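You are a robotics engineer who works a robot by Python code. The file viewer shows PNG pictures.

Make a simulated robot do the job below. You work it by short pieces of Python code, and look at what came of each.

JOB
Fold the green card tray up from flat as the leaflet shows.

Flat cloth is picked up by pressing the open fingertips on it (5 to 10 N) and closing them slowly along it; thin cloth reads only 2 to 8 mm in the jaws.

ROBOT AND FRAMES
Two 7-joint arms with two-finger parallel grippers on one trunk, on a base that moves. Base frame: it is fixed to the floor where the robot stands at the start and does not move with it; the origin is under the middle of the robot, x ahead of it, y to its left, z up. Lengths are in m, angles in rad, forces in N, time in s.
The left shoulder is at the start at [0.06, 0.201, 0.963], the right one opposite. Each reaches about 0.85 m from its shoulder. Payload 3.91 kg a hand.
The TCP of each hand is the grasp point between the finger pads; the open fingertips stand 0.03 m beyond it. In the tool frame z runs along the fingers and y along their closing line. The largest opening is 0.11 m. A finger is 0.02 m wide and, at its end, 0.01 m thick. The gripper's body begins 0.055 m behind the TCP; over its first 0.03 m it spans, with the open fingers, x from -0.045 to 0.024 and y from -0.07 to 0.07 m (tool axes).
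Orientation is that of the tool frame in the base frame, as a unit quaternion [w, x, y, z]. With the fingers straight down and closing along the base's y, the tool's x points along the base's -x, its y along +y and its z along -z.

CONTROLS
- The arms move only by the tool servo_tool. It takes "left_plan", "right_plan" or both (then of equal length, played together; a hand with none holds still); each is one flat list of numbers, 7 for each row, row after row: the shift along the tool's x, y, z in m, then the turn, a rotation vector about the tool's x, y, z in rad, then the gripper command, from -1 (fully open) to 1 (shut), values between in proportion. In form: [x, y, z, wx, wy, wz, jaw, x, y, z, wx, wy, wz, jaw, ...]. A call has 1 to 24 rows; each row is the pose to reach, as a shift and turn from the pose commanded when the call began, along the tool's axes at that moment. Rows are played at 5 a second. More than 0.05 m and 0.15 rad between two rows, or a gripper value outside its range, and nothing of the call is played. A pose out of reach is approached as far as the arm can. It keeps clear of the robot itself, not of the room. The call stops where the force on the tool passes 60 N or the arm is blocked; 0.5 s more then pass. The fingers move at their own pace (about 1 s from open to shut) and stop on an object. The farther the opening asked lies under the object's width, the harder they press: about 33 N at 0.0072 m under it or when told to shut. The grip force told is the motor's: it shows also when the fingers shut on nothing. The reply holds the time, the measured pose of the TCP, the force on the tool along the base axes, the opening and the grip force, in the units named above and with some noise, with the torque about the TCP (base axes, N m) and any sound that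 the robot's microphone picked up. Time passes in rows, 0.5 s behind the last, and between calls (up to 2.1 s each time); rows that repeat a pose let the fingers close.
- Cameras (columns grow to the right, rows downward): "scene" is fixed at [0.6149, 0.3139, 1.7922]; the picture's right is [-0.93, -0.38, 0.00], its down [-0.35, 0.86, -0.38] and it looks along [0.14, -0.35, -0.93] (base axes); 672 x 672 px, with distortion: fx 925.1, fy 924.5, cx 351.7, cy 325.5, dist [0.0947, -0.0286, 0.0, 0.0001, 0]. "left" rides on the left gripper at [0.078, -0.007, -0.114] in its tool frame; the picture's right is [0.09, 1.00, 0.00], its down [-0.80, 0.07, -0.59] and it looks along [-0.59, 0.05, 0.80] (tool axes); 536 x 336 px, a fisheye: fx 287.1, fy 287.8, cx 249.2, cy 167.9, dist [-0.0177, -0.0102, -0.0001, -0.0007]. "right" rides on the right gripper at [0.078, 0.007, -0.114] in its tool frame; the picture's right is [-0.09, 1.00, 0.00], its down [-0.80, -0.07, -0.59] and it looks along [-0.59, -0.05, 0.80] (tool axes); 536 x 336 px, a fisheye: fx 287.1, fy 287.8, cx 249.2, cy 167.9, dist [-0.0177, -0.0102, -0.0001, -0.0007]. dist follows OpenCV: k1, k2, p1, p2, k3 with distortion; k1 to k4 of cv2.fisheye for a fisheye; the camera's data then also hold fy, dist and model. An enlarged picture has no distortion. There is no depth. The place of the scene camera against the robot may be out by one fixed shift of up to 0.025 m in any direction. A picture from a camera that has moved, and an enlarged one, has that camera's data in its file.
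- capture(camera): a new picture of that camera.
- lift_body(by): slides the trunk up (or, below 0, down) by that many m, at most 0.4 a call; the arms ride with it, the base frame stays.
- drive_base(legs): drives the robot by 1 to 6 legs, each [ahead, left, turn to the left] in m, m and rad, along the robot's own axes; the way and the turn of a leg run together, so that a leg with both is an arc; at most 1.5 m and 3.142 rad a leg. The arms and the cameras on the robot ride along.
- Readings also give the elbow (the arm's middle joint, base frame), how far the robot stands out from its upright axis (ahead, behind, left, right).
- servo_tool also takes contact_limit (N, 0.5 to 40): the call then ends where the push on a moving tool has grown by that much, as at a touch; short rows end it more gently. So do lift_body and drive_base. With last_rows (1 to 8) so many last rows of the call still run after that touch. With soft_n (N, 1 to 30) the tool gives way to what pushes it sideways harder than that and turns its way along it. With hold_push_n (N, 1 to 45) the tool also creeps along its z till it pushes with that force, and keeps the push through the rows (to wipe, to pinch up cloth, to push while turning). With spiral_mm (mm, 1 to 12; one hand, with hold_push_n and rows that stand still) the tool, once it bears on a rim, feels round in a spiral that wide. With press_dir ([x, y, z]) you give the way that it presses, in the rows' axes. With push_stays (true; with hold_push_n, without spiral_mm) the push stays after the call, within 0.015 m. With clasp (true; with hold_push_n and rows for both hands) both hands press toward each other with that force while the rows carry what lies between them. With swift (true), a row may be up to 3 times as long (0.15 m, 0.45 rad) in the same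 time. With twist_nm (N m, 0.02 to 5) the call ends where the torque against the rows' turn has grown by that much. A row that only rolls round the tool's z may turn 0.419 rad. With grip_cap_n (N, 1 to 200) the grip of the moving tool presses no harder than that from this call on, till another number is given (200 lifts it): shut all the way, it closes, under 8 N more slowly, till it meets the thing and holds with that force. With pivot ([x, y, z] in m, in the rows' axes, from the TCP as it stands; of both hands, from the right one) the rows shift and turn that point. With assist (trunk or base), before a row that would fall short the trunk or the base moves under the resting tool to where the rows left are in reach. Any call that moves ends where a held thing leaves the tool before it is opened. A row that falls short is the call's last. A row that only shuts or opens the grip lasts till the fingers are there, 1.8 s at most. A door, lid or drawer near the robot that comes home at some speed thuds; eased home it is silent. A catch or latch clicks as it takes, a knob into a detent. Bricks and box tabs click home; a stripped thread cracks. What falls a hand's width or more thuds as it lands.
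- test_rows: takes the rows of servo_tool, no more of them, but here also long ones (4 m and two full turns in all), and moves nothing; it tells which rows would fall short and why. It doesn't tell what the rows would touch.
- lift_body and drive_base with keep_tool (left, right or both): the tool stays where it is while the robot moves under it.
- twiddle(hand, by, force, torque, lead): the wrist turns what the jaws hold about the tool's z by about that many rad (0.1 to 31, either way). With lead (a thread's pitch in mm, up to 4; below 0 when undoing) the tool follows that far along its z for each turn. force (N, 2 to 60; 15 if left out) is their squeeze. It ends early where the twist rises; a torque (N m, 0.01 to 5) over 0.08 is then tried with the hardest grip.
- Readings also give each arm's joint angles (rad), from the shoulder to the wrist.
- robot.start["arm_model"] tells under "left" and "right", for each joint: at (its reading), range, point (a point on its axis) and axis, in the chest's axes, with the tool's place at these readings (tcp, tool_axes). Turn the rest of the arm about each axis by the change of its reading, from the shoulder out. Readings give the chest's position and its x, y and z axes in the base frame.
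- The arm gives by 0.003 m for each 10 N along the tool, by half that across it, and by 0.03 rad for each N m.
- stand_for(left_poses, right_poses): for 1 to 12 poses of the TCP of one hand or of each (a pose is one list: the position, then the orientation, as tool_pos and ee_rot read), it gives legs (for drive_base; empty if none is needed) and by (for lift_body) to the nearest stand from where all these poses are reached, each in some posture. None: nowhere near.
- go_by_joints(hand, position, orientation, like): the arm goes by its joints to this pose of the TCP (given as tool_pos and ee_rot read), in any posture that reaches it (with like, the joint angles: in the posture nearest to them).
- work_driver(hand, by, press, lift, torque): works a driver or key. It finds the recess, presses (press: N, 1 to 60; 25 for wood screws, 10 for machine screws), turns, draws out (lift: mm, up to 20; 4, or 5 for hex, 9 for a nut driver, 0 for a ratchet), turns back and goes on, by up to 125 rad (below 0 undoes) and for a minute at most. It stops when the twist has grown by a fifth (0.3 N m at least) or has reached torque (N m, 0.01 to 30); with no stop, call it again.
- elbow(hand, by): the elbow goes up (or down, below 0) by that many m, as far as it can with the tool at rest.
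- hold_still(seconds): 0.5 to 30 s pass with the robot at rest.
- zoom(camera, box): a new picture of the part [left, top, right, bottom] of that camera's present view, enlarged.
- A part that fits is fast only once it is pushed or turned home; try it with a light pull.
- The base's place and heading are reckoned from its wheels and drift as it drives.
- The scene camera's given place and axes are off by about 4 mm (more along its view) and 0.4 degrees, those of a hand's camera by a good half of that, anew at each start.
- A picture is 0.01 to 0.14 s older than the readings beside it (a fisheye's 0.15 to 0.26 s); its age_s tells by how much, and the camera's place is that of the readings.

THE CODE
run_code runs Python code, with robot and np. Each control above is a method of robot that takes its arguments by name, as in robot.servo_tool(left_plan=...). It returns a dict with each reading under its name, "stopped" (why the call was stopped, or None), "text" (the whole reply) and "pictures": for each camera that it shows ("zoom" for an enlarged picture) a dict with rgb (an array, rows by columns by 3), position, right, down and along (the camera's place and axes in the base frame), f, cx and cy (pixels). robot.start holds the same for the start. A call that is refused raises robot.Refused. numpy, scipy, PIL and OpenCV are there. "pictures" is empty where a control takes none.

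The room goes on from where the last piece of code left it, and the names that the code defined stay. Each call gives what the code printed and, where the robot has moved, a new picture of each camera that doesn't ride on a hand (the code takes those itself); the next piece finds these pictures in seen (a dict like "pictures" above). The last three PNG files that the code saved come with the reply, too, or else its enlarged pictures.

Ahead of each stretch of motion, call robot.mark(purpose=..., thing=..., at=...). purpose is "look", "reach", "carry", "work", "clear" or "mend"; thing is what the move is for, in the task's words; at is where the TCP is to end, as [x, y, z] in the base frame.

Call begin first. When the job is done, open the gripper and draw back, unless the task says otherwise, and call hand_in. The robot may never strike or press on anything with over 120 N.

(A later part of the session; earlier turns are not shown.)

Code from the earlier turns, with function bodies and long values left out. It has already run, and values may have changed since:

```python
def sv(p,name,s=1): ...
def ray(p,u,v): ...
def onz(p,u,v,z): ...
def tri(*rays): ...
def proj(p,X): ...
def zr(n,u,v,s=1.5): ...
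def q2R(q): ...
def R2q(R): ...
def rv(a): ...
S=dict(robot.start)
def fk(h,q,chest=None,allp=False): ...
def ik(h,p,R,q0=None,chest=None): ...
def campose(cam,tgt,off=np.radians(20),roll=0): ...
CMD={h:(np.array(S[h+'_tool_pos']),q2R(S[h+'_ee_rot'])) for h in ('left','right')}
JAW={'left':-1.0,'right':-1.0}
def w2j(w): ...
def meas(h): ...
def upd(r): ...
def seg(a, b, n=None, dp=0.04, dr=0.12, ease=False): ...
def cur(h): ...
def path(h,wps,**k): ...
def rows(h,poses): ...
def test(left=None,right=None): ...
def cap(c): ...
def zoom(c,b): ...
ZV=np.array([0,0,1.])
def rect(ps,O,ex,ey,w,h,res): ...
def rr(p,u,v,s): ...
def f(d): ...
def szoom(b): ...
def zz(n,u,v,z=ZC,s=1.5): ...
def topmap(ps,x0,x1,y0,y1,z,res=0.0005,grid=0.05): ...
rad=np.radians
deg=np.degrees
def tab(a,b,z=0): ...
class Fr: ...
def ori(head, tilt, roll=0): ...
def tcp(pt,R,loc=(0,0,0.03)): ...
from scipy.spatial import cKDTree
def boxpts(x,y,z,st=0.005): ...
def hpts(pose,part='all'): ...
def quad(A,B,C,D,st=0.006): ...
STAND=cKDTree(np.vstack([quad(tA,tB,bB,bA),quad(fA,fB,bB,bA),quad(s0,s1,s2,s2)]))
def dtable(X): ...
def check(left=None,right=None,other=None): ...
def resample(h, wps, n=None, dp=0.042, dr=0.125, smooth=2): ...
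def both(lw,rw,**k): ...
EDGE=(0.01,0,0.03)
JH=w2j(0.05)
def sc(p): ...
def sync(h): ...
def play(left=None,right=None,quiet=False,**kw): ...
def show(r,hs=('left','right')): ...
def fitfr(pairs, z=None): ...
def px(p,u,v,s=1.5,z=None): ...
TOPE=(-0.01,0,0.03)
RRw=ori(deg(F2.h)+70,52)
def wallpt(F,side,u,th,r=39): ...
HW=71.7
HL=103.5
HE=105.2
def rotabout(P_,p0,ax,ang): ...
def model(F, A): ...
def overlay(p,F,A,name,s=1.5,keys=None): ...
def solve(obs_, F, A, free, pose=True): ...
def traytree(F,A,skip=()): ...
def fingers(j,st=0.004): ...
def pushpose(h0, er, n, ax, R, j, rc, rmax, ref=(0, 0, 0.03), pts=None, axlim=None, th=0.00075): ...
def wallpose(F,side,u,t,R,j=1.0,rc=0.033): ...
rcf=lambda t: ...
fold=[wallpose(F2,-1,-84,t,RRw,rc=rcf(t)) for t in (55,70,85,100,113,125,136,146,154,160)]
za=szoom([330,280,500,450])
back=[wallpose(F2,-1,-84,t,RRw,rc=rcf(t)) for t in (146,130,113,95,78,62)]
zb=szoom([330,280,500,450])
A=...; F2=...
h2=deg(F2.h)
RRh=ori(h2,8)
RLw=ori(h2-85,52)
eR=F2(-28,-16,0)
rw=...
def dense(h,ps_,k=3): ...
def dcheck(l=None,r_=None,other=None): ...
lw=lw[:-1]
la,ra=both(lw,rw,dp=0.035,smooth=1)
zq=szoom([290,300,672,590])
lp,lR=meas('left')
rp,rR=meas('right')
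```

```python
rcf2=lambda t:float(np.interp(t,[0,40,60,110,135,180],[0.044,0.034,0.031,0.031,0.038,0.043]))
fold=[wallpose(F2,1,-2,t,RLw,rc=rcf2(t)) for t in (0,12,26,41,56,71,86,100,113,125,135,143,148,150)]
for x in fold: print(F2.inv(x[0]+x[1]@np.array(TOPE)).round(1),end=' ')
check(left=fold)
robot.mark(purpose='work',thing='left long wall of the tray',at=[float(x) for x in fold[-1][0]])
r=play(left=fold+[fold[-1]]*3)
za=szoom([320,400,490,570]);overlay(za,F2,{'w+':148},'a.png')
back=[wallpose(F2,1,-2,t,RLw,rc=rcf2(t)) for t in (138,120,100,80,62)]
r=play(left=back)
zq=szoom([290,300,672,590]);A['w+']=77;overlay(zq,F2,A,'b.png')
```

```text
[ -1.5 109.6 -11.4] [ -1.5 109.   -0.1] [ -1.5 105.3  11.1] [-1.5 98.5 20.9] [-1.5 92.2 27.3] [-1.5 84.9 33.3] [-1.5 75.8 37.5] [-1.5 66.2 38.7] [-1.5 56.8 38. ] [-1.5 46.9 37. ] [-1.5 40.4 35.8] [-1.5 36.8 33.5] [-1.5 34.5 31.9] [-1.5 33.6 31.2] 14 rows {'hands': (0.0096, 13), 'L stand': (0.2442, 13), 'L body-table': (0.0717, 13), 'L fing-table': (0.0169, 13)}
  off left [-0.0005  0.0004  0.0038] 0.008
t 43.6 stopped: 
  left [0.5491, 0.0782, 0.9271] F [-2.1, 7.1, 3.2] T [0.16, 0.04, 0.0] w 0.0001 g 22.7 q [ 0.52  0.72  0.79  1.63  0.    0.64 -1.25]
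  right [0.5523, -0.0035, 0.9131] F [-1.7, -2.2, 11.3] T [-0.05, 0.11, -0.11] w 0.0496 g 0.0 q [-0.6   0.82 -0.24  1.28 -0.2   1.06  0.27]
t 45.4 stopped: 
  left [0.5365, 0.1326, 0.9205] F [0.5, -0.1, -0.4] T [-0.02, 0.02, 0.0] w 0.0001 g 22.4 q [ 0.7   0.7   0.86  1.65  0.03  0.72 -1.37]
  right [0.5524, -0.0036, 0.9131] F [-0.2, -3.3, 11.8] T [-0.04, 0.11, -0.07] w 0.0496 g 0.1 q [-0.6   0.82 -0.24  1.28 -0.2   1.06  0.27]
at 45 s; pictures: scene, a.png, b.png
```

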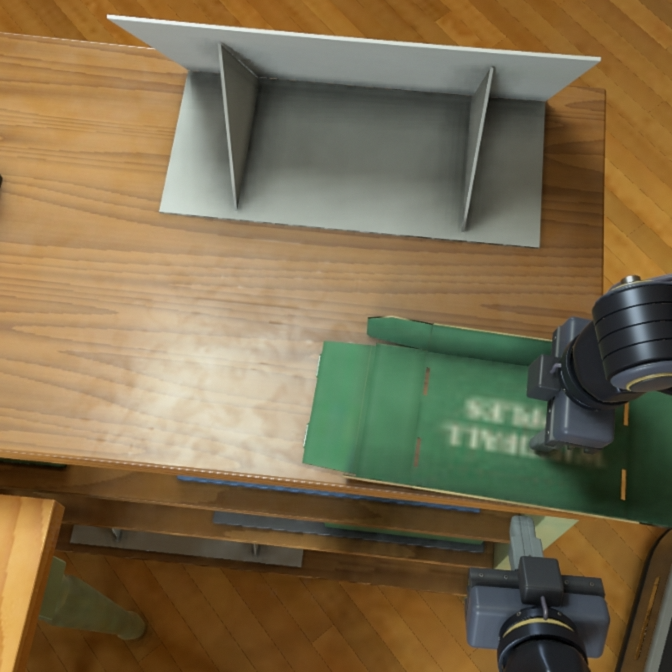

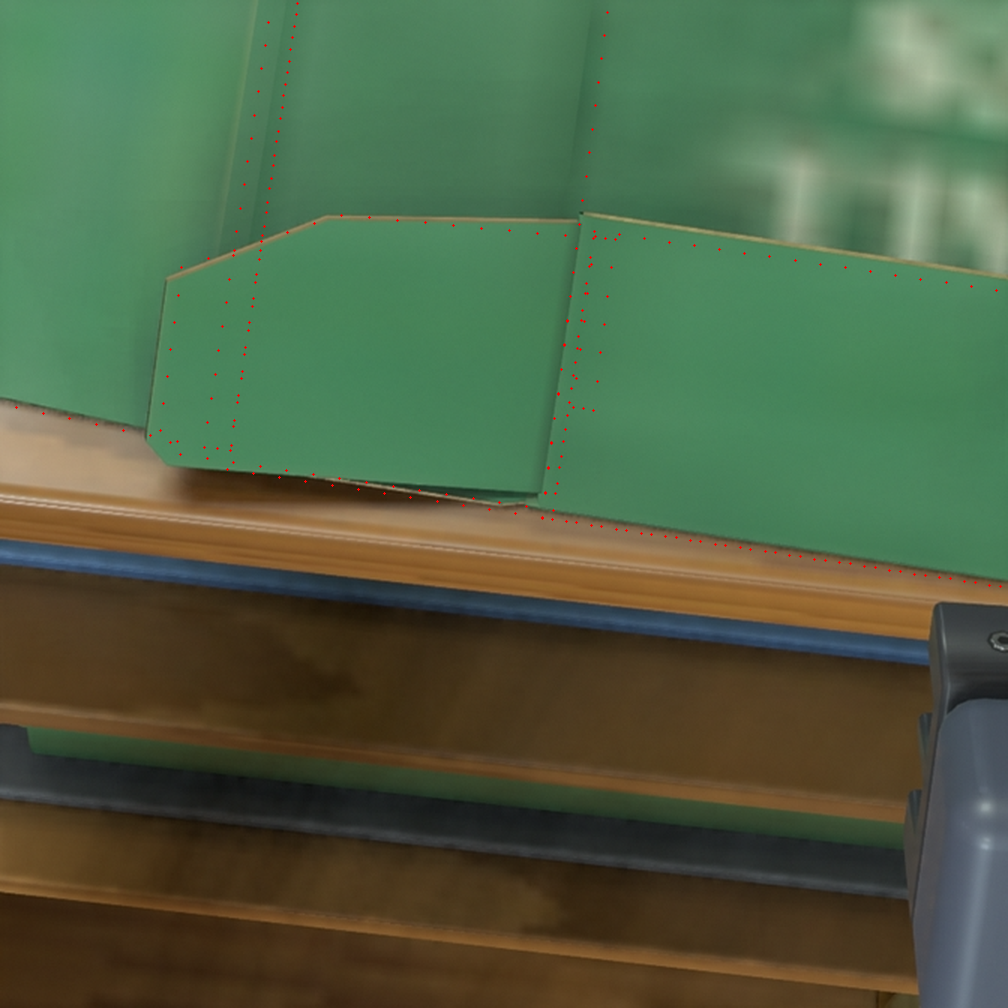

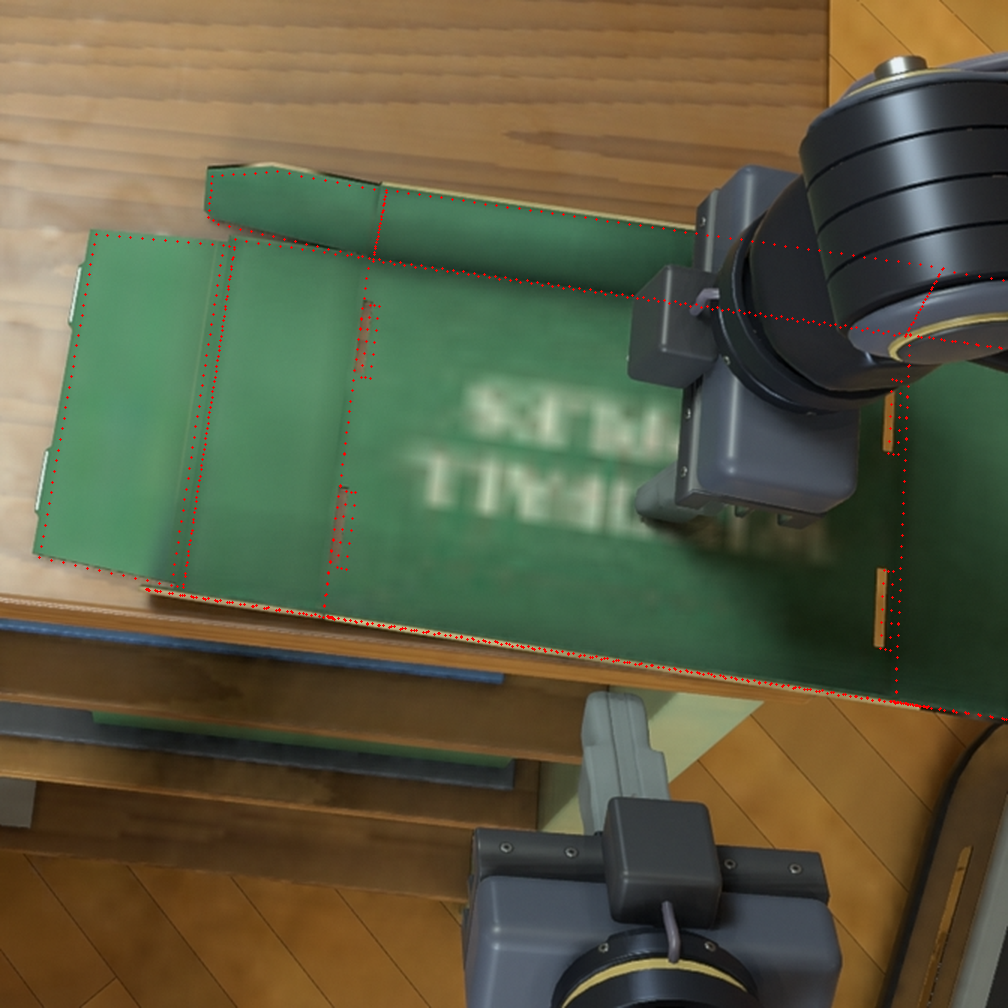

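```python
F2,A=solve([(zq,383,185,1.5,'w-',2),(zq,91,230,1.5,'f+',1),(zq,33,553,1.5,'f+',2),(zq,877,569,1.5,'slot-+',0),(zq,885,648,1.5,'slot-+',2)],F2,A,['w-'])
CH=cKDTree(np.vstack([quad(np.array([0.677,0.361,0.881]),np.array([0.536,0.70,0.882]),np.array([0.536,0.70,0.6]),np.array([0.677,0.361,0.6])),quad(np.array([0.655,0.37,0.881]),np.array([0.515,0.69,0.882]),np.array([0.515,0.69,0.6]),np.array([0.655,0.37,0.6]))]))
def endori(F,su,beta,lean=0): # closing line along the tray's axis, fingers pointing inward by beta; camera toward +v
    return rv(F.u*rad(-lean))@rv(F.v*rad(su*beta))@ori(deg(F.h)-90,0)
def earpose(F,su,sv_,wall,ph,R,j=1.0,rc=0.042,hz=20):
    ax=sv_*F.v*np.cos(rad(wall))+ZV*np.sin(rad(wall));nw=-sv_*F.v*np.sin(rad(wall))+ZV*np.cos(rad(wall))
    er=su*F.u*np.cos(rad(ph))+nw*np.sin(rad(ph));n=-su*F.u*np.sin(rad(ph))+nw*np.cos(rad(ph))
    h0=F(su*HL,sv_*HW,-0.75)+ax*hz/1000
    return (pushpose(h0,er,n,ax,R,j,rc,0.064,axlim=(-hz/1000,0.047-hz/1000)),R,j)
def chain(F,su,th,ph,v=0):
    d=lambda a:su*F.u*np.cos(rad(a))+ZV*np.sin(rad(a))
    B=F(su*HE,v,-0.75);T1=B+d(th)*0.0527;T2=T1+d(th+ph/2)*0.0044
    return B,T1,T2,d(th+ph),d(th+ph+90),d(th),d(th+90)
def endpose(F,su,th,ph,r,beta,w,v=0,lean=0):
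    # inner finger's tip (its middle) at r along the flap, touching its back
    R=endori(F,su,beta,lean);j=w2j(w);B,T1,T2,er,n,ew,nw=chain(F,su,th,ph,v)
    sg=1 if (R[:,1]@(-su*F.u))>0 else -1
    G=fingers(j,0.001);Gi=G[G[:,1]*sg>0];Go=G[G[:,1]*sg<0]
    if w<0.002: Gi=G
    p=pushpose(T2,er,n,F.v,R,j,r/1000,0.0502,ref=(0,sg*(w/2+0.004),0.03),pts=Gi)
    X=p+Go@R.T-B;m=(X@ew<0.0535)&(X@ew>0)
    gap=-(X[m]@nw).max()*1000-0.75 if m.any() else np.nan
    return (p,R,j),gap
print(endori(F2,1,45)[:,2]@F2.u, endori(F2,1,0,10)[:,2]@F2.v)
def reach(h,ps_):
    q=S[h+'_joint angles'];o=[]
    for p,R,j in ps_:
        q,e,er=ik(h,p,R,q0=q);o.append((round(e,3),round(float(q[3]),2),round(float(q[5]),2)))
    print('  ik',h,'max err',max(x[0] for x in o),'elbow min',min(x[1] for x in o),'j6',min(x[2] for x in o),max(x[2] for x in o),'chair',round(min(CH.query(hpts(x))[0].min() for x in ps_),3))
for C_,hd in (((0.555,0.025),72),((0.55,0.025),78)):
    FP=Fr(C_,rad(hd));print(C_,hd)
    holdR=(tcp(FP(-28,-16,0),ori(hd,8),EDGE),ori(hd,8),JH);holdL=(tcp(FP(45,-20,0),ori(hd-180,8),EDGE),ori(hd-180,8),w2j(0.04))
    for h,su in (('left',1),('right',-1)):
        Re=endori(FP,su,22,8)
        e_=[earpose(FP,su,sv_,77,ph,Re) for sv_ in (1,-1) for ph in (-20,0,45,90,140)]
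        en=[endpose(FP,su,*a)[0] for a in ((0,0,42,45,0.03),(30,18,38,45,0.03),(60,36,34,38,0.03),(90,55,30,30,0.03),(90,90,28,22,0.03),(90,145,42,5,0.03))]
        for nm,ps_ in (('ears',e_),('end',en)):
            print(h,nm);reach(h,ps_)
            check(ps_,[holdR]) if h=='left' else check([holdL],ps_)
```

```text
c [0.5705 0.0171 0.8815] h 13.36 ab 0.077 -0.0769 {'w-': 77.4} res [0.3 0.3 0.3 0.3 0.6]
-0.7071067811865475 -0.17364817766693036
(0.555, 0.025) 72
left ears
  ik left max err 0.006 elbow min 0.05 j6 1.12 1.74 chair 0.135
10 rows {'hands': (0.0345, 9), 'L stand': (0.2513, 5), 'L body-table': (0.0815, 5), 'L fing-table': (0.0062, 5), 'R stand': (0.1482, 9), 'R body-table': (0.0837, 0), 'R fing-table': (0.0015, 0)}
left end
  ik left max err 0.0 elbow min 0.29 j6 1.42 1.96 chair 0.006
6 rows {'hands': (0.0161, 5), 'L stand': (0.254, 5), 'L body-table': (0.1045, 5), 'L fing-table': (0.0224, 5), 'R stand': (0.1482, 5), 'R body-table': (0.0837, 0), 'R fing-table': (0.0015, 0)}
right ears
  ik right max err 0.0 elbow min 1.24 j6 0.6 0.95 chair 0.422
10 rows {'hands': (0.0512, 9), 'L stand': (0.2065, 9), 'L body-table': (0.0837, 0), 'L fing-table': (0.0015, 0), 'R stand': (0.0304, 5), 'R body-table': (0.0585, 5), 'R fing-table': (0.0062, 5)}
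right end
  ik right max err 0.0 elbow min 1.36 j6 0.89 1.16 chair 0.401
6 rows {'hands': (0.0328, 5), 'L stand': (0.2065, 5), 'L body-table': (0.0837, 0), 'L fing-table': (0.0015, 0), 'R stand': (0.1155, 4), 'R body-table': (0.0608, 0), 'R fing-table': (0.0191, 5)}
(0.55, 0.025) 78
left ears
  ik left max err 0.0 elbow min 0.38 j6 1.02 1.55 chair 0.128
10 rows {'hands': (0.0345, 9), 'L stand': (0.2619, 9), 'L body-table': (0.0905, 5), 'L fing-table': (0.0086, 5), 'R stand': (0.1442, 9), 'R body-table': (0.0837, 0), 'R fing-table': (0.0015, 0)}
left end
  ik left max err 0.0 elbow min 0.74 j6 1.36 1.69 chair 0.009
6 rows {'hands': (0.0161, 5), 'L stand': (0.2586, 5), 'L body-table': (0.1056, 5), 'L fing-table': (0.0224, 5), 'R stand': (0.1442, 5), 'R body-table': (0.0837, 0), 'R fing-table': (0.0015, 0)}
right ears
  ik right max err 0.0 elbow min 1.13 j6 0.66 1.03 chair 0.421
10 rows {'hands': (0.0512, 9), 'L stand': (0.2164, 0), 'L body-table': (0.0837, 0), 'L fing-table': (0.0015, 0), 'R stand': (0.0146, 5), 'R body-table': (0.0585, 5), 'R fing-table': (0.0062, 5)}
right end
  ik right max err 0.0 elbow min 1.34 j6 1.0 1.18 chair 0.4
6 rows {'hands': (0.0328, 5), 'L stand': (0.2164, 0), 'L body-table': (0.0837, 0), 'L fing-table': (0.0015, 0), 'R stand': (0.097, 3), 'R body-table': (0.0402, 0), 'R fing-table': (0.0191, 5)}
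at 45 s; pictures: none, as the robot has not moved
```

```python
FP=Fr((0.553,0.025),rad(74))
Re0=endori(FP,1,12,12)
lw=[(CMD['left'][0]+[-0.004,0.02,0.035],None,None),(tcp(FP(150,118,80),Re0),Re0,1.0)]
la=resample('left',lw,dp=0.035,smooth=1)
dcheck(la,None,traytree(F2,A,skip=('base',)))
p0,Rc=CMD['right'];rp,rR=meas('right');e0=rp+rR@np.array(EDGE);uv=F2.inv(e0);e1=FP(*uv);print(uv)
N=21;rot=[]
for i in list(range(1,N+1))+[N]:
    s=0.7*i/N+0.3*(0.5-0.5*np.cos(np.pi*i/N));Rz=rv([0,0,(FP.h-F2.h)*s])
    rot.append((e0+(e1-e0)*s+Rz@(p0-e0),Rz@Rc,JH))
check([la[-1]],rot)
for s in (0.25,0.5,0.75,1):
    Fs=Fr(F2.c+(FP.c-F2.c)*s,F2.h+(FP.h-F2.h)*s);T_=traytree(Fs,A);print(s,round(T_.query(hpts(la[-1]))[0].min(),3),round(STAND.query(T_.data)[0].min(),3))
t=test(right=rot)
robot.mark(purpose='reach',thing='left ears of the tray',at=[float(x) for x in la[-1][0]])
r=play(left=la)
robot.mark(purpose='carry',thing='tray, turned so that both ends overhang',at=[float(x) for x in rot[-1][0]])
r=play(right=rot,hold_push_n=15,push_stays=True)
zq=szoom([400,220,672,650]);overlay(zq,FP,A,'a.png')
overlay(cap('right'),FP,A,'b.png',2);overlay(cap('left'),FP,A,'c.png',2)
```

```text
30 rows {'hands': (0.0573, 2), 'L stand': (0.3068, 0), 'L body-table': (0.1227, 0), 'L fing-table': (0.0397, 0), 'L body-tray': (0.0855, 0), 'L fing-tray': (0.0153, 0)}
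[-27.7988 -15.9932   0.4371]
22 rows {'hands': (0.1078, 0), 'L stand': (0.4069, 21), 'L body-table': (0.1987, 0), 'L fing-table': (0.142, 0), 'R stand': (0.1383, 9), 'R body-table': (0.0801, 0), 'R fing-table': (0.0, 0)}
0.25 0.112 0.13
0.5 0.099 0.114
0.75 0.074 0.086
1 0.046 0.05
every row is in reach
t 48.0 stopped: 
  left [0.4763, 0.2092, 0.9906] F [0.2, -0.3, 0.8] T [0.02, 0.04, -0.03] w 0.0001 g 23.3 q [ 0.31  0.29  0.46  1.61 -0.26  1.14 -0.1 ]
  right [0.5526, -0.0034, 0.9131] F [-2.8, -1.9, 14.6] T [-0.08, 0.14, -0.08] w 0.0496 g 0.2 q [-0.6   0.82 -0.24  1.28 -0.2   1.06  0.27]
  off right [-0.0012 -0.0009  0.0025] 0.01
t 52.6 stopped: 
  left [0.4762, 0.209, 0.9905] F [-0.2, 0.5, 0.0] T [0.01, -0.04, 0.01] w 0.0001 g 23.0 q [ 0.31  0.29  0.46  1.61 -0.26  1.14 -0.11]
  right [0.5606, -0.0013, 0.9121] F [-4.8, -0.2, 14.2] T [-0.1, 0.08, -0.19] w 0.0497 g 0.1 q [-0.37  0.86  0.08  1.17 -0.28  1.18 -0.76]
at 53 s; pictures: scene, a.png, b.png, c.png
```

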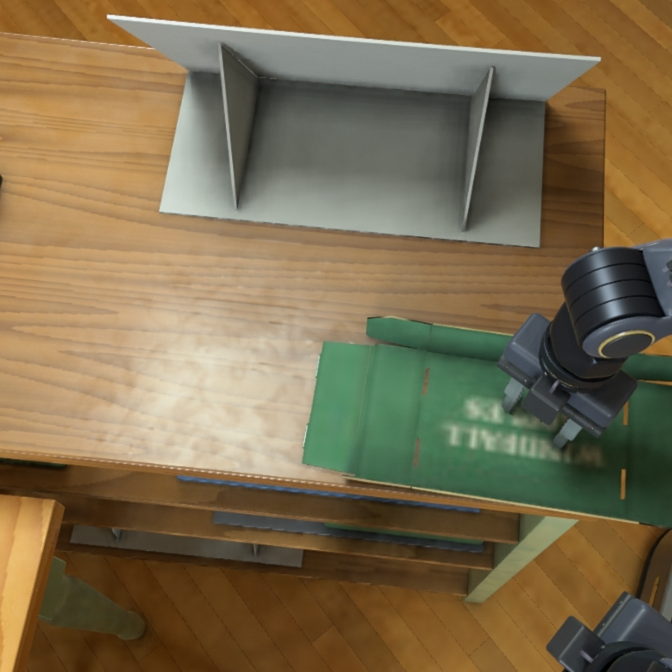

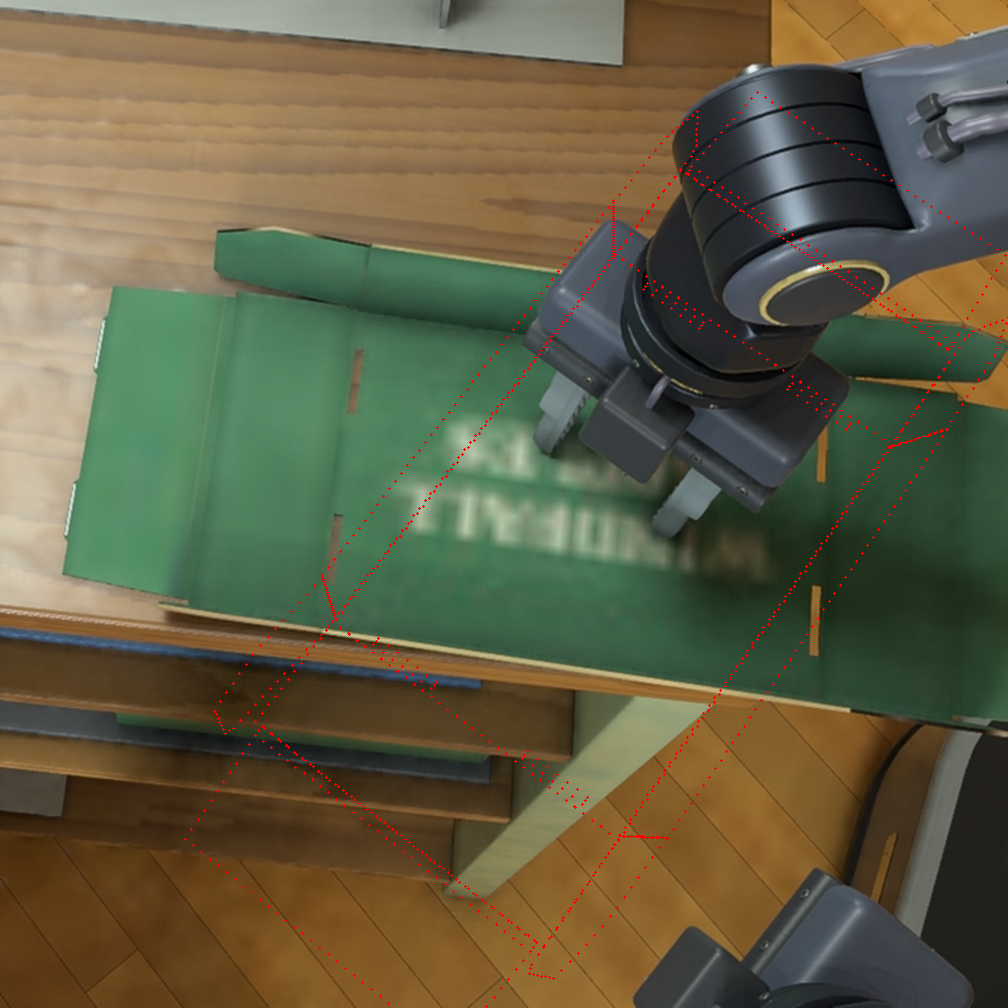

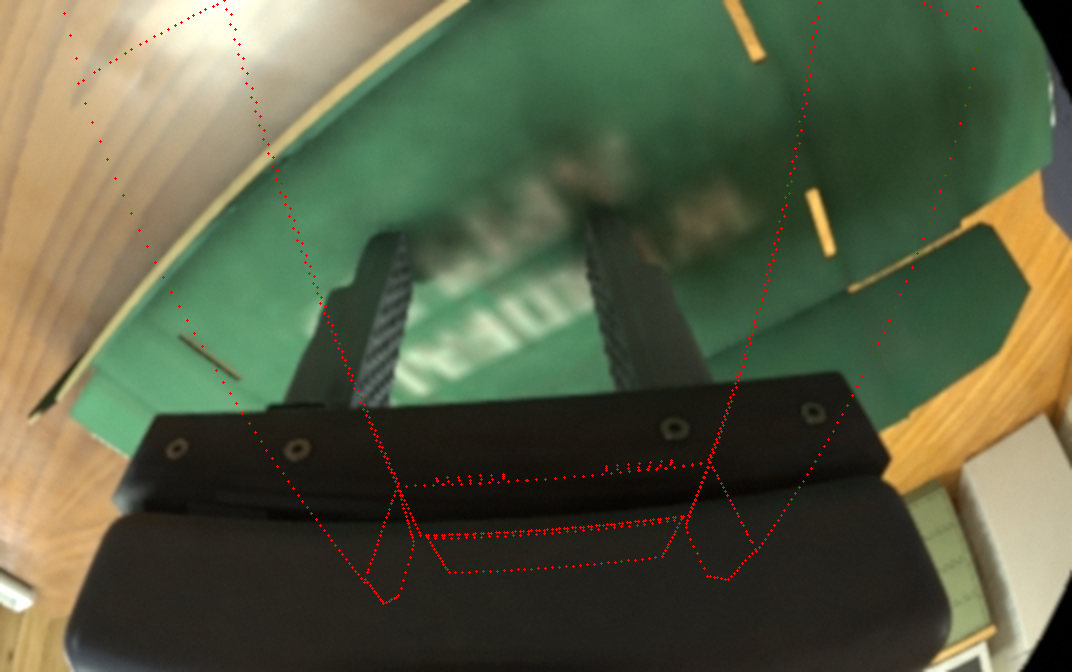

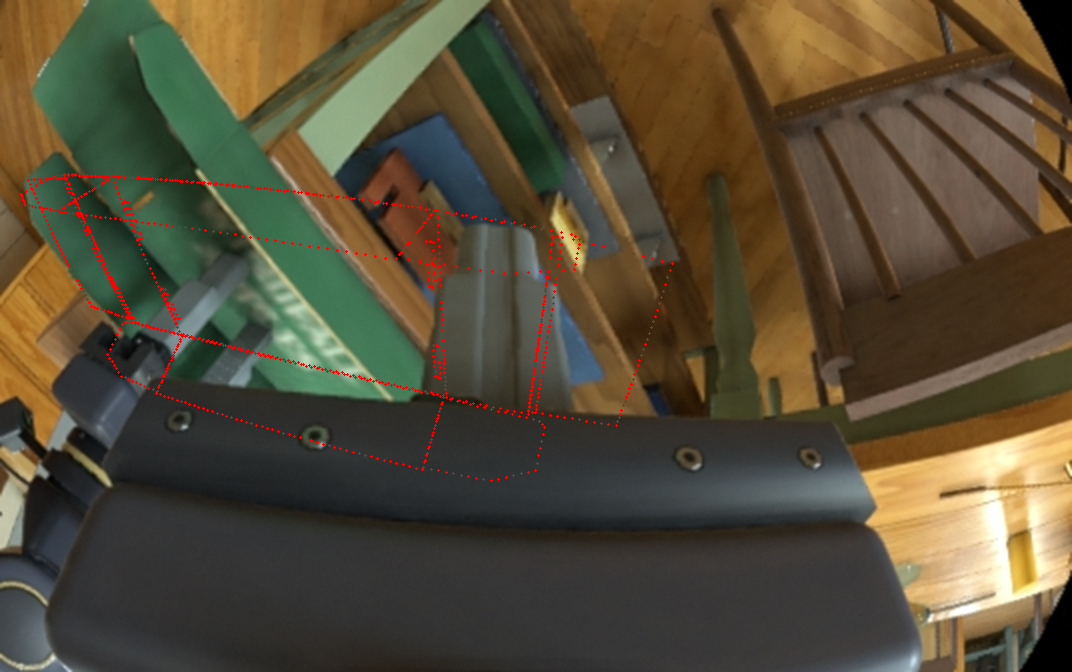

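```python
zq=szoom([290,300,672,590]);overlay(zq,F2,A,'a.png')
def pinchpose(F,u,j,rtip=14,wall=77,back=0):
    R=rv(F.u*rad(wall-90))@ori(deg(F.h),0)
    ax=F.v*np.cos(rad(wall))+ZV*np.sin(rad(wall))
    assert abs(R[:,2]@ax+1)<1e-6
    return (tcp(F(u,HW,-0.75)+ax*(rtip+back)/1000,R),R,j)
JO=w2j(0.028)
g0=pinchpose(F2,74,JO,back=58);g1=pinchpose(F2,74,JO)
la=resample('left',[g0,g1],dp=0.035,smooth=1)
dcheck(la,None,traytree(F2,A))
N=16;turn=[];
for i in range(1,N+1):
    s=0.5-0.5*np.cos(np.pi*i/N);Fs=Fr(F2.c+(FP.c-F2.c)*s,F2.h+(FP.h-F2.h)*s);x=pinchpose(Fs,74,1.0);turn.append((x[0]+[0,0,0.001*min(i,1)],x[1],1.0))
Rup=(meas('right')[0]+[0,0,0.007],meas('right')[1],JH)
check(turn,[Rup]);t=test(left=la+turn)
for s in (0,0.25,0.5,0.75,1):
    Fs=Fr(F2.c+(FP.c-F2.c)*s,F2.h+(FP.h-F2.h)*s);print(round(traytree(Fs,A,skip=('base',)).query(hpts(Rup))[0].min(),3),end=' ')
```

```text
21 rows {'hands': (0.0327, 20), 'L stand': (0.252, 20), 'L body-table': (0.0974, 20), 'L fing-table': (0.0137, 20), 'L body-tray': (0.049, 20), 'L fing-tray': (0.0122, 16)}
16 rows {'hands': (0.0209, 14), 'L stand': (0.2535, 0), 'L body-table': (0.0987, 0), 'L fing-table': (0.0139, 0), 'R stand': (0.1512, 0), 'R body-table': (0.0897, 15), 'R fing-table': (0.0078, 0)}
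every row is in reach
0.034 0.028 0.024 0.021 0.022
at 53 s; pictures: scene, a.png
```

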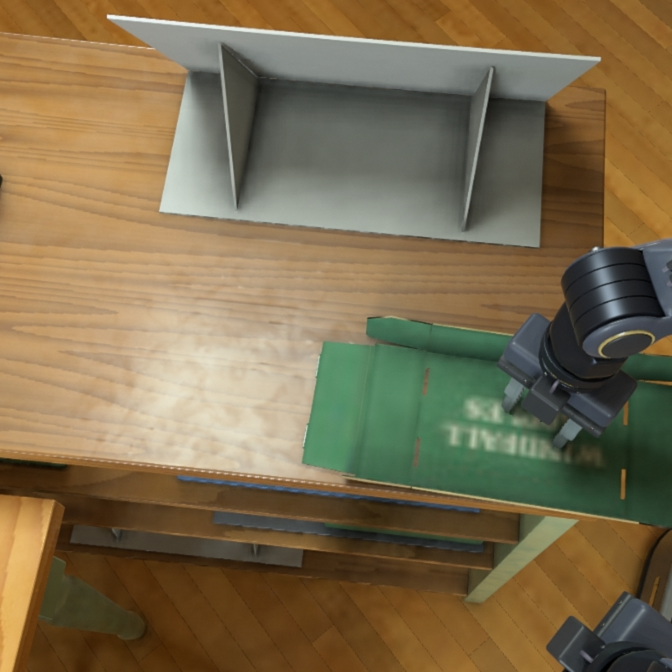

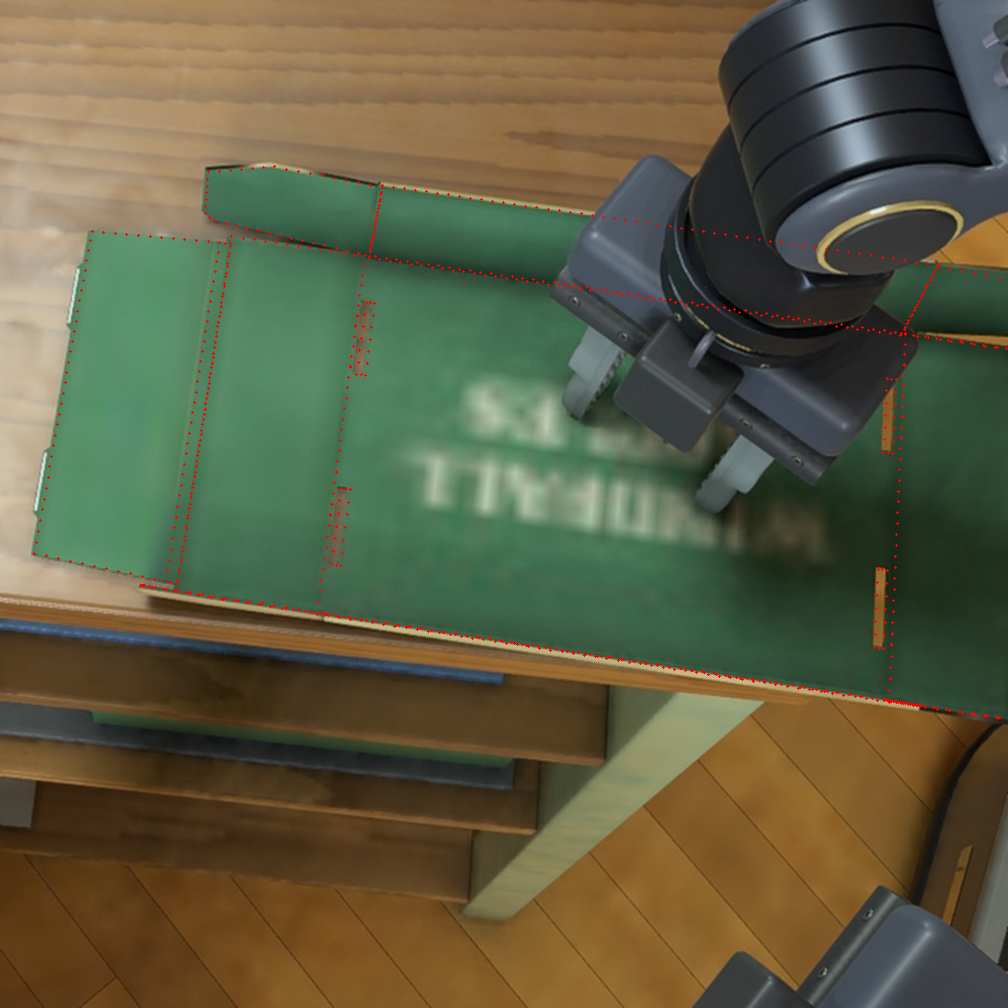

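```python
robot.mark(purpose='mend',thing='left long wall, pinched to turn the tray',at=[float(x) for x in g1[0]])
r=play(left=la)
r=play(left=[(g1[0],g1[1],1.0)],grip_cap_n=18)
print(r['left_width'],r['left_finger_force'])
assert r['left_finger_force']>8
robot.mark(purpose='carry',thing='tray, turned so that both ends overhang',at=[float(x) for x in turn[-1][0]])
r=play(left=[(g1[0],g1[1],1.0)]*2+turn,right=[Rup])
zq=szoom([400,220,672,650]);overlay(zq,FP,A,'a.png')
overlay(cap('right'),FP,A,'b.png',2)
```

```text
t 54.7 stopped: 
  left [0.6243, 0.1128, 0.9227] F [-0.3, -0.1, -0.6] T [-0.01, -0.01, 0.01] w 0.0313 g 0.0 q [-0.05  0.89  0.28  0.96 -0.37  1.32  0.54]
  right [0.5609, -0.0014, 0.9119] F [-3.9, 0.4, 14.0] T [-0.1, 0.07, -0.14] w 0.0497 g 0.1 q [-0.37  0.86  0.08  1.17 -0.28  1.18 -0.76]
t 55.6 stopped: 
  left [0.624, 0.1139, 0.9224] F [0.2, -0.5, -0.1] T [-0.03, -0.02, 0.02] w 0.0104 g 0.2 q [-0.03  0.88  0.31  0.97 -0.39  1.31  0.56]
  right [0.561, -0.0014, 0.9119] F [-3.1, -0.7, 15.4] T [-0.13, 0.06, -0.12] w 0.0497 g 0.1 q [-0.37  0.86  0.08  1.17 -0.28  1.18 -0.76]
0.0104 0.2
Traceback (most recent call last):
  File "code34", line 6, in <module>
    assert r['left_finger_force']>8
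           ^^^^^^^^^^^^^^^^^^^^^^^^
AssertionError
at 56 s; pictures: scene
```

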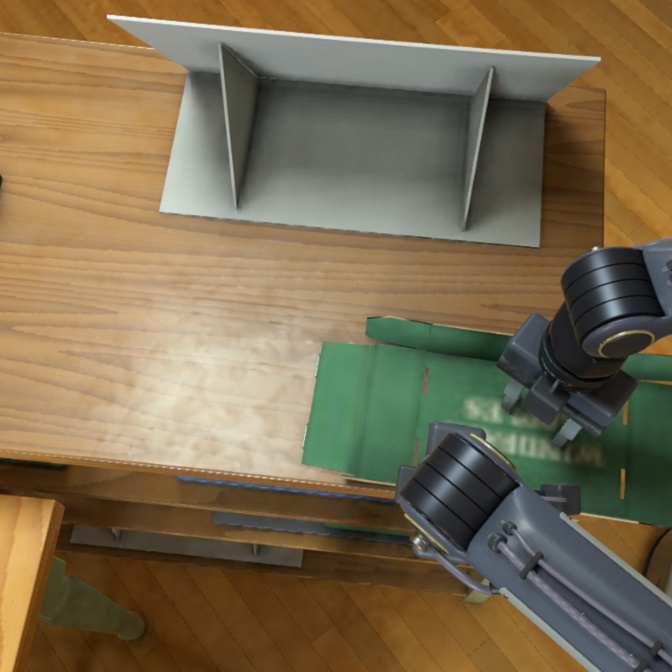

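```python
r=play(left=[(g1[0],g1[1],1.0)]*2)
sv(cap('left'),'c.png',2)
if r['left_finger_force']>8:
    robot.mark(purpose='carry',thing='tray, turned so that both ends overhang',at=[float(x) for x in turn[-1][0]])
    r=play(left=[(g1[0],g1[1],1.0)]*2+turn,right=[Rup])
    zq=szoom([400,220,672,650]);overlay(zq,FP,A,'a.png')
    overlay(cap('right'),FP,A,'b.png',2)
```

```text
t 56.4 stopped: 
  left [0.6237, 0.1138, 0.9227] F [0.7, 0.8, -0.5] T [-0.02, -0.08, 0.04] w 0.0016 g 16.4 q [-0.03  0.88  0.31  0.97 -0.39  1.31  0.56]
  right [0.5611, -0.0014, 0.9119] F [-2.9, 0.2, 14.9] T [-0.12, 0.07, -0.15] w 0.0497 g 0.0 q [-0.37  0.86  0.08  1.17 -0.28  1.18 -0.76]
t 61.0 stopped: 
  left [0.4941, 0.1185, 0.9245] F [-0.3, -0.2, 0.0] T [-0.05, 0.0, -0.07] w 0.0016 g 15.9 q [-0.31  0.45 -0.01  1.7  -0.43  0.9   1.81]
  right [0.5608, -0.0016, 0.9172] F [-0.6, -1.3, 0.5] T [0.03, -0.01, -0.01] w 0.0497 g 0.0 q [-0.37  0.85  0.08  1.16 -0.28  1.2  -0.77]
at 61 s; pictures: scene, c.png, a.png, b.png
```

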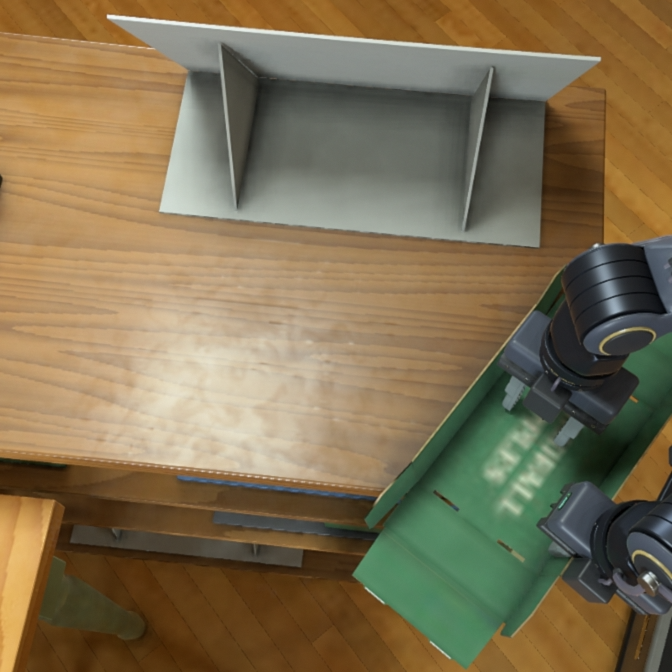

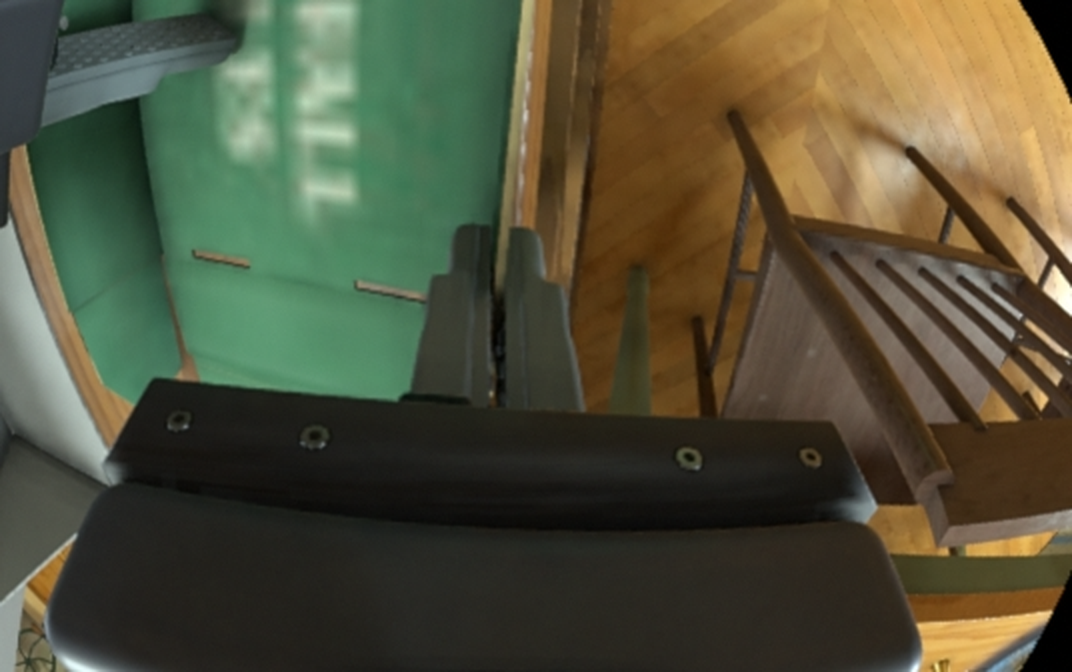

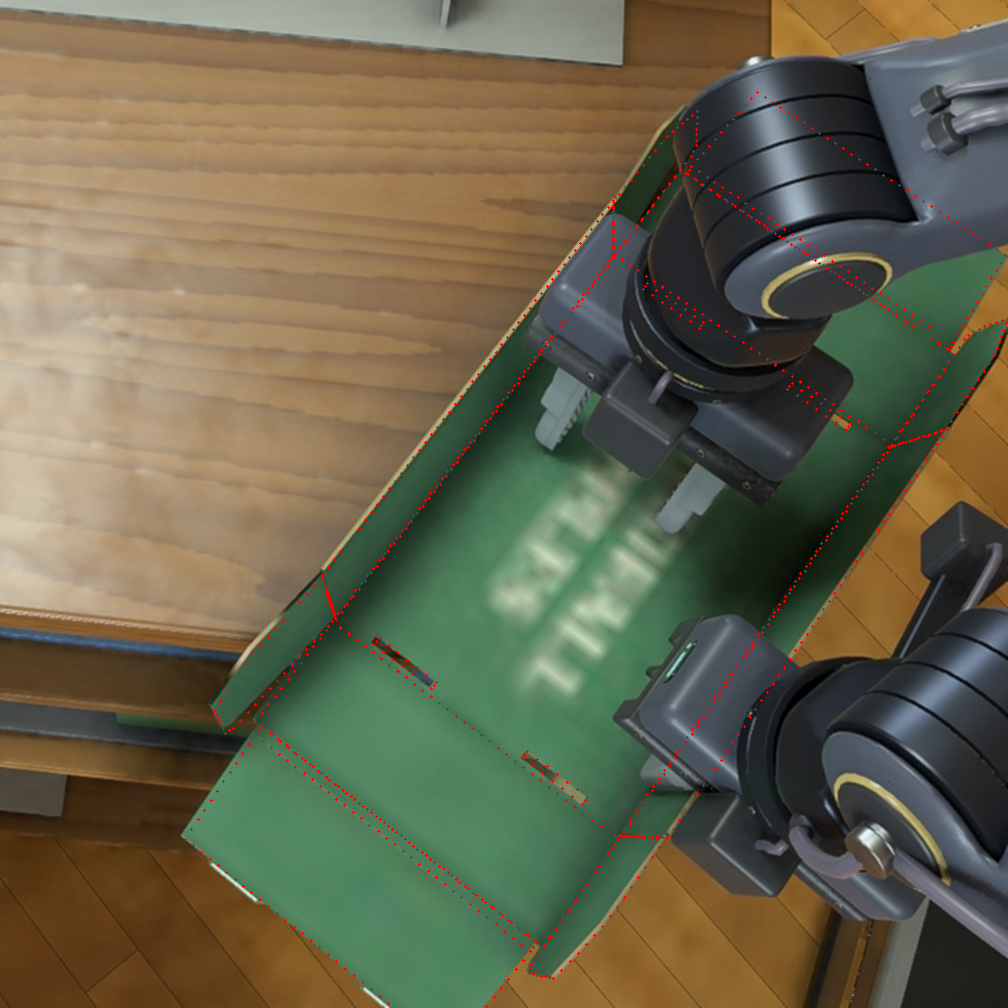

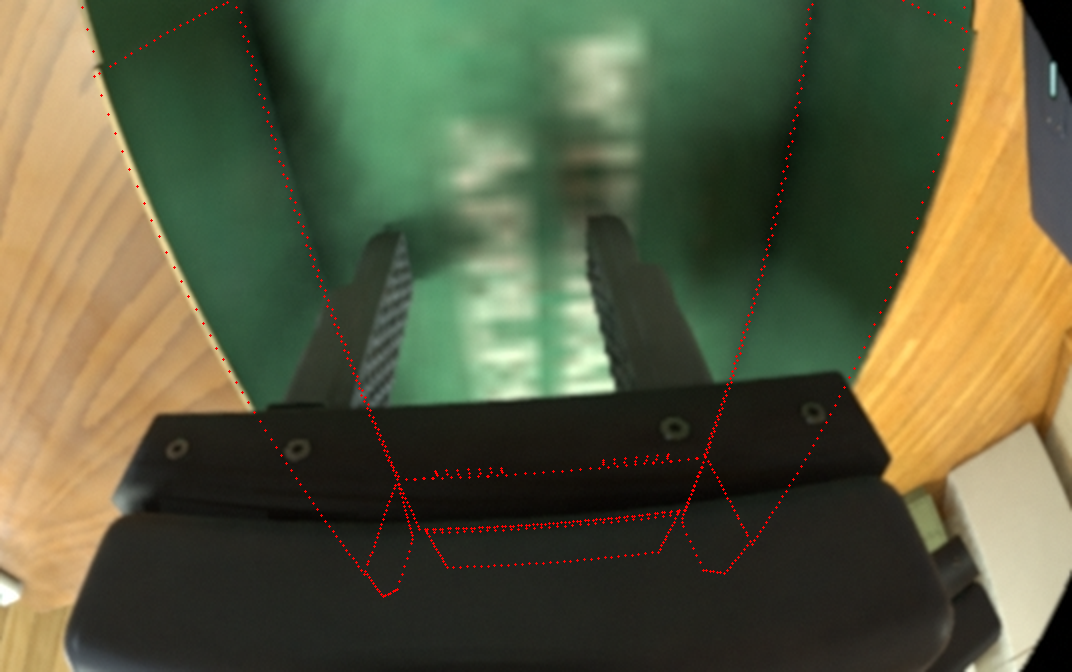

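```python
F=FP;hd=deg(F.h)
RRh=ori(hd,8);eR=F(-40,-14,0)
def tilted(F,su,beta,lean,yaw): return rv(F.u*rad(-lean))@rv(F.v*rad(su*beta))@ori(deg(F.h)+yaw,0)
def earstroke(F,su,sv_,wall,phs,oris,rc=0.042): return [earpose(F,su,sv_,wall,ph,oris(ph),rc=rc) for ph in phs]
o1=lambda ph:tilted(F,1,np.interp(ph,[-20,140],[10,20]),12,np.interp(ph,[-20,140],[-35,-80]))
e1_=earstroke(F,1,1,77,(0,16,32,48,64,80,96,112,126,138,145),o1)
s0=earpose(F,1,1,77,-18,o1(-18))
gO=pinchpose(F,74,w2j(0.016));gU=pinchpose(F,84,w2j(0.016),back=50)
holdR=(tcp(eR,RRh,EDGE),RRh,JH)
JAW['left']=w2j(0.016)
ap=resample('left',[gU,(s0[0]+[0,0,0.05]+F.v*0.008,tilted(F,1,8,12,-28),1.0),s0],dp=0.03,smooth=1)
JAW['left']=1.0
A={'w-':77,'w+':77,'e+-':-5,'e--':-5}
check(dense('left',[gO]+ap)[4:],[holdR],traytree(F,A,skip=('base',)));check(e1_,[holdR]);t=test(left=ap+e1_)
for x in [s0]+e1_: print(F.inv(x[0]+x[1][:,2]*0.03).round(0),end=' ')
robot.mark(purpose='work',thing='floor of the tray, held down',at=[float(x) for x in holdR[0]])
r=play(right=[(holdR[0]+[0,0,0.004],RRh,JH),(holdR[0]+[0,0,0.001],RRh,JH)],quiet=True)
r=play(right=[holdR]*4,hold_push_n=12,push_stays=True,quiet=True)
robot.mark(purpose='reach',thing='left ear nearer the robot',at=[float(x) for x in s0[0]])
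r=play(left=[gO]+ap,grip_cap_n=200)
zq=szoom([340,420,600,672]);overlay(zq,F,A,'a.png')
```

```text
23 rows {'hands': (0.0334, 0), 'L stand': (0.3053, 0), 'L body-table': (0.119, 0), 'L fing-table': (0.0445, 0), 'L body-tray': (0.0573, 22), 'L fing-tray': (0.0064, 2), 'R stand': (0.1433, 22), 'R body-table': (0.0837, 0), 'R fing-table': (0.0015, 0), 'R body-tray': (0.0343, 22), 'R fing-tray': (0.0216, 0)}
11 rows {'hands': (0.0476, 10), 'L stand': (0.2982, 10), 'L body-table': (0.1192, 10), 'L fing-table': (0.0348, 10), 'R stand': (0.1433, 10), 'R body-table': (0.0837, 0), 'R fing-table': (0.0015, 0)}
every row is in reach
[138. 105.  12.] [146.  91.  15.] [148.  79.  18.] [146.  66.  21.] [140.  54.  24.] [132.  44.  26.] [123.  38.  28.] [113.  34.  28.] [101.  33.  29.] [90. 35. 28.] [81. 39. 27.] [77. 42. 27.] t 65.8 stopped: 
  left [0.4855, 0.1927, 0.9222] F [0.5, 0.1, -0.9] T [-0.01, 0.02, 0.02] w 0.0 g 26.0 q [ 0.03  0.37  0.1   1.71 -0.2   0.92  0.79]
  right [0.5568, -0.0102, 0.9129] F [0.0, -1.0, 11.9] T [-0.09, 0.1, 0.02] w 0.0497 g 0.0 q [-0.36  0.83  0.07  1.2  -0.29  1.18 -0.77]
at 66 s; pictures: scene, a.png
```

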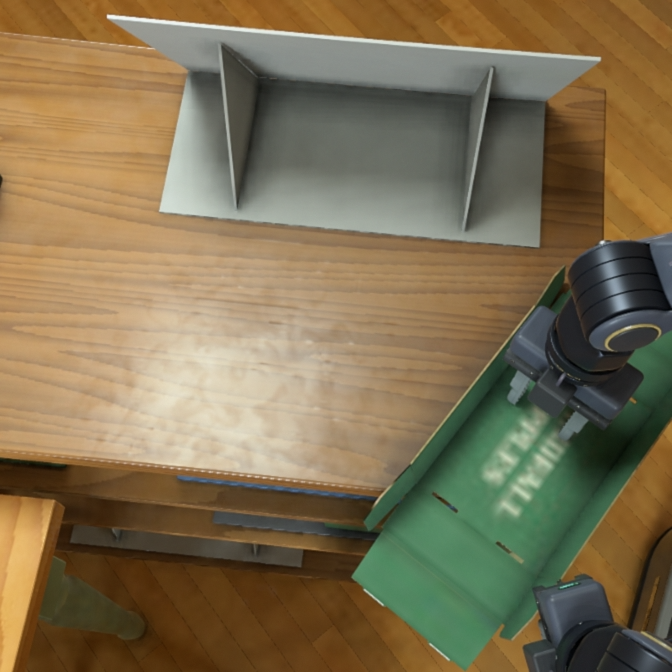

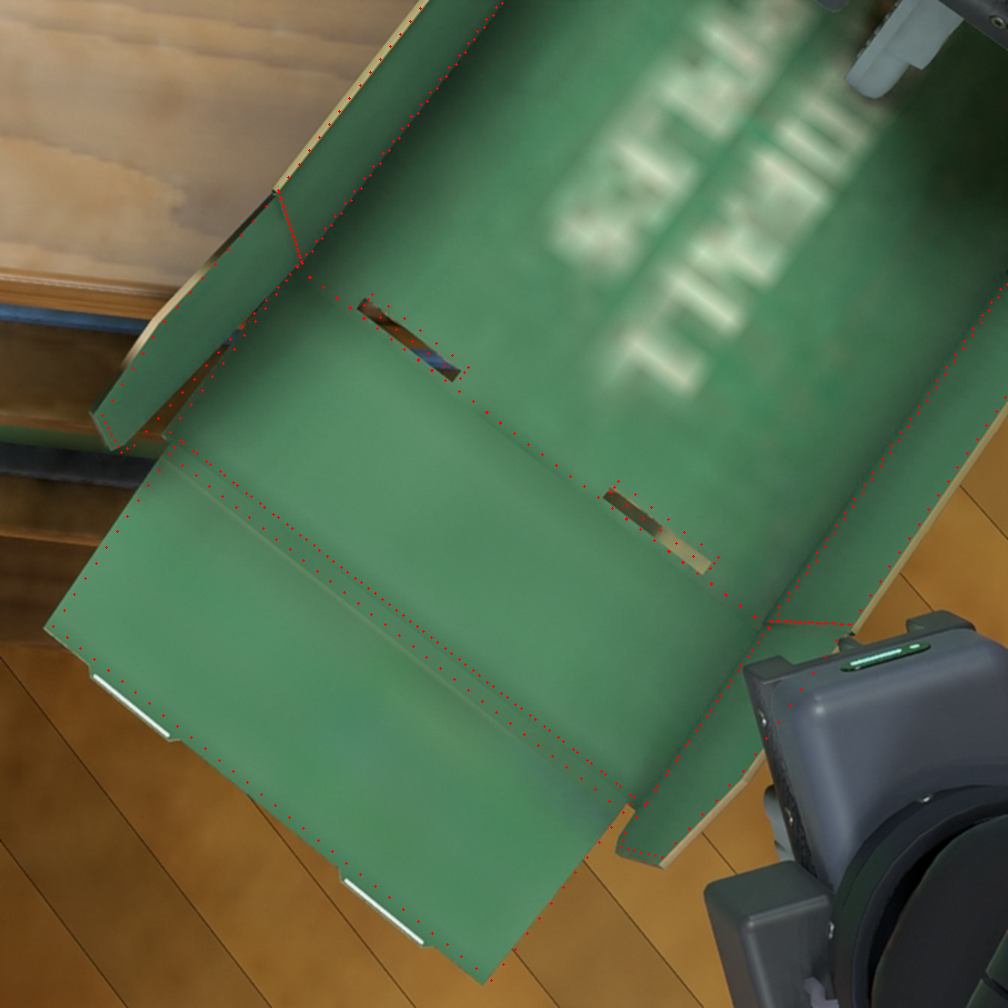

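```python
F,A=solve([(zq,44,627,1.5,'f+',1),(zq,484,984,1.5,'f+',2),(zq,364,299,1.5,'slot+-',3),(zq,712,566,1.5,'slot++',3),(zq,279,192,1.5,'w-',2),(zq,852,633,1.5,'w+',2)],F,A,['w-','w+'])
e1_=earstroke(F,1,1,77,(0,16,32,48,64,80,96,112,126,138,145),o1)
robot.mark(purpose='work',thing='left ear nearer the robot',at=[float(x) for x in e1_[-1][0]])
r=play(left=e1_+[e1_[-1]]*2)
overlay(cap('right'),F,dict(A,**{'e++':140}),'b.png',2)
overlay(cap('left'),F,dict(A,**{'e++':140}),'c.png',2)
o2=lambda ph:tilted(F,1,np.interp(ph,[-20,140],[6,20]),14,np.interp(ph,[-20,140],[-95,-115]))
back=earstroke(F,1,1,77,(125,100,75),lambda ph:o1(145))
s1=earpose(F,1,-1,77,-22,o2(-22))
wps=back+[(back[-1][0]+F.u*0.012+[0,0,0.04],None,None),(s1[0]+[0,0,0.058]+F.v*0.012,o2(-22),None),s1]
ap=back+[]
sv_cmd=CMD['left'];CMD['left']=back[-1][:2]
ap+=resample('left',wps[3:],dp=0.03,smooth=1);CMD['left']=sv_cmd
A['e++']=70
dcheck(ap,None,None);check(dense('left',ap)[12:],None,traytree(F,A,skip=('base',)));t=test(left=ap)
```

```text
c [0.5534 0.0266 0.8815] h 73.74 ab 0.0631 -0.0631 {'w-': 78.2, 'w+': 74.7} res [0.6 0.4 1.  0.9 0.9 0.7]
t 68.5 stopped: 
  left [0.5327, 0.1231, 0.9369] F [0.8, -0.3, -0.1] T [-0.01, -0.01, 0.0] w 0.0 g 25.6 q [ 0.12  0.57  0.36  1.48 -0.18  1.03  0.1 ]
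  right [0.5568, -0.0102, 0.9129] F [-0.7, -1.6, 11.9] T [-0.09, 0.12, 0.02] w 0.0498 g 0.1 q [-0.36  0.83  0.07  1.2  -0.29  1.18 -0.76]
33 rows {'hands': (0.052, 0), 'L stand': (0.2392, 32), 'L body-table': (0.0878, 32), 'L fing-table': (0.0073, 32)}
21 rows {'hands': (0.0719, 20), 'L stand': (0.2392, 20), 'L body-table': (0.0878, 20), 'L fing-table': (0.0073, 20), 'L body-tray': (0.0408, 20), 'L fing-tray': (0.0107, 0)}
every row is in reach
at 69 s; pictures: scene, b.png, c.png
```

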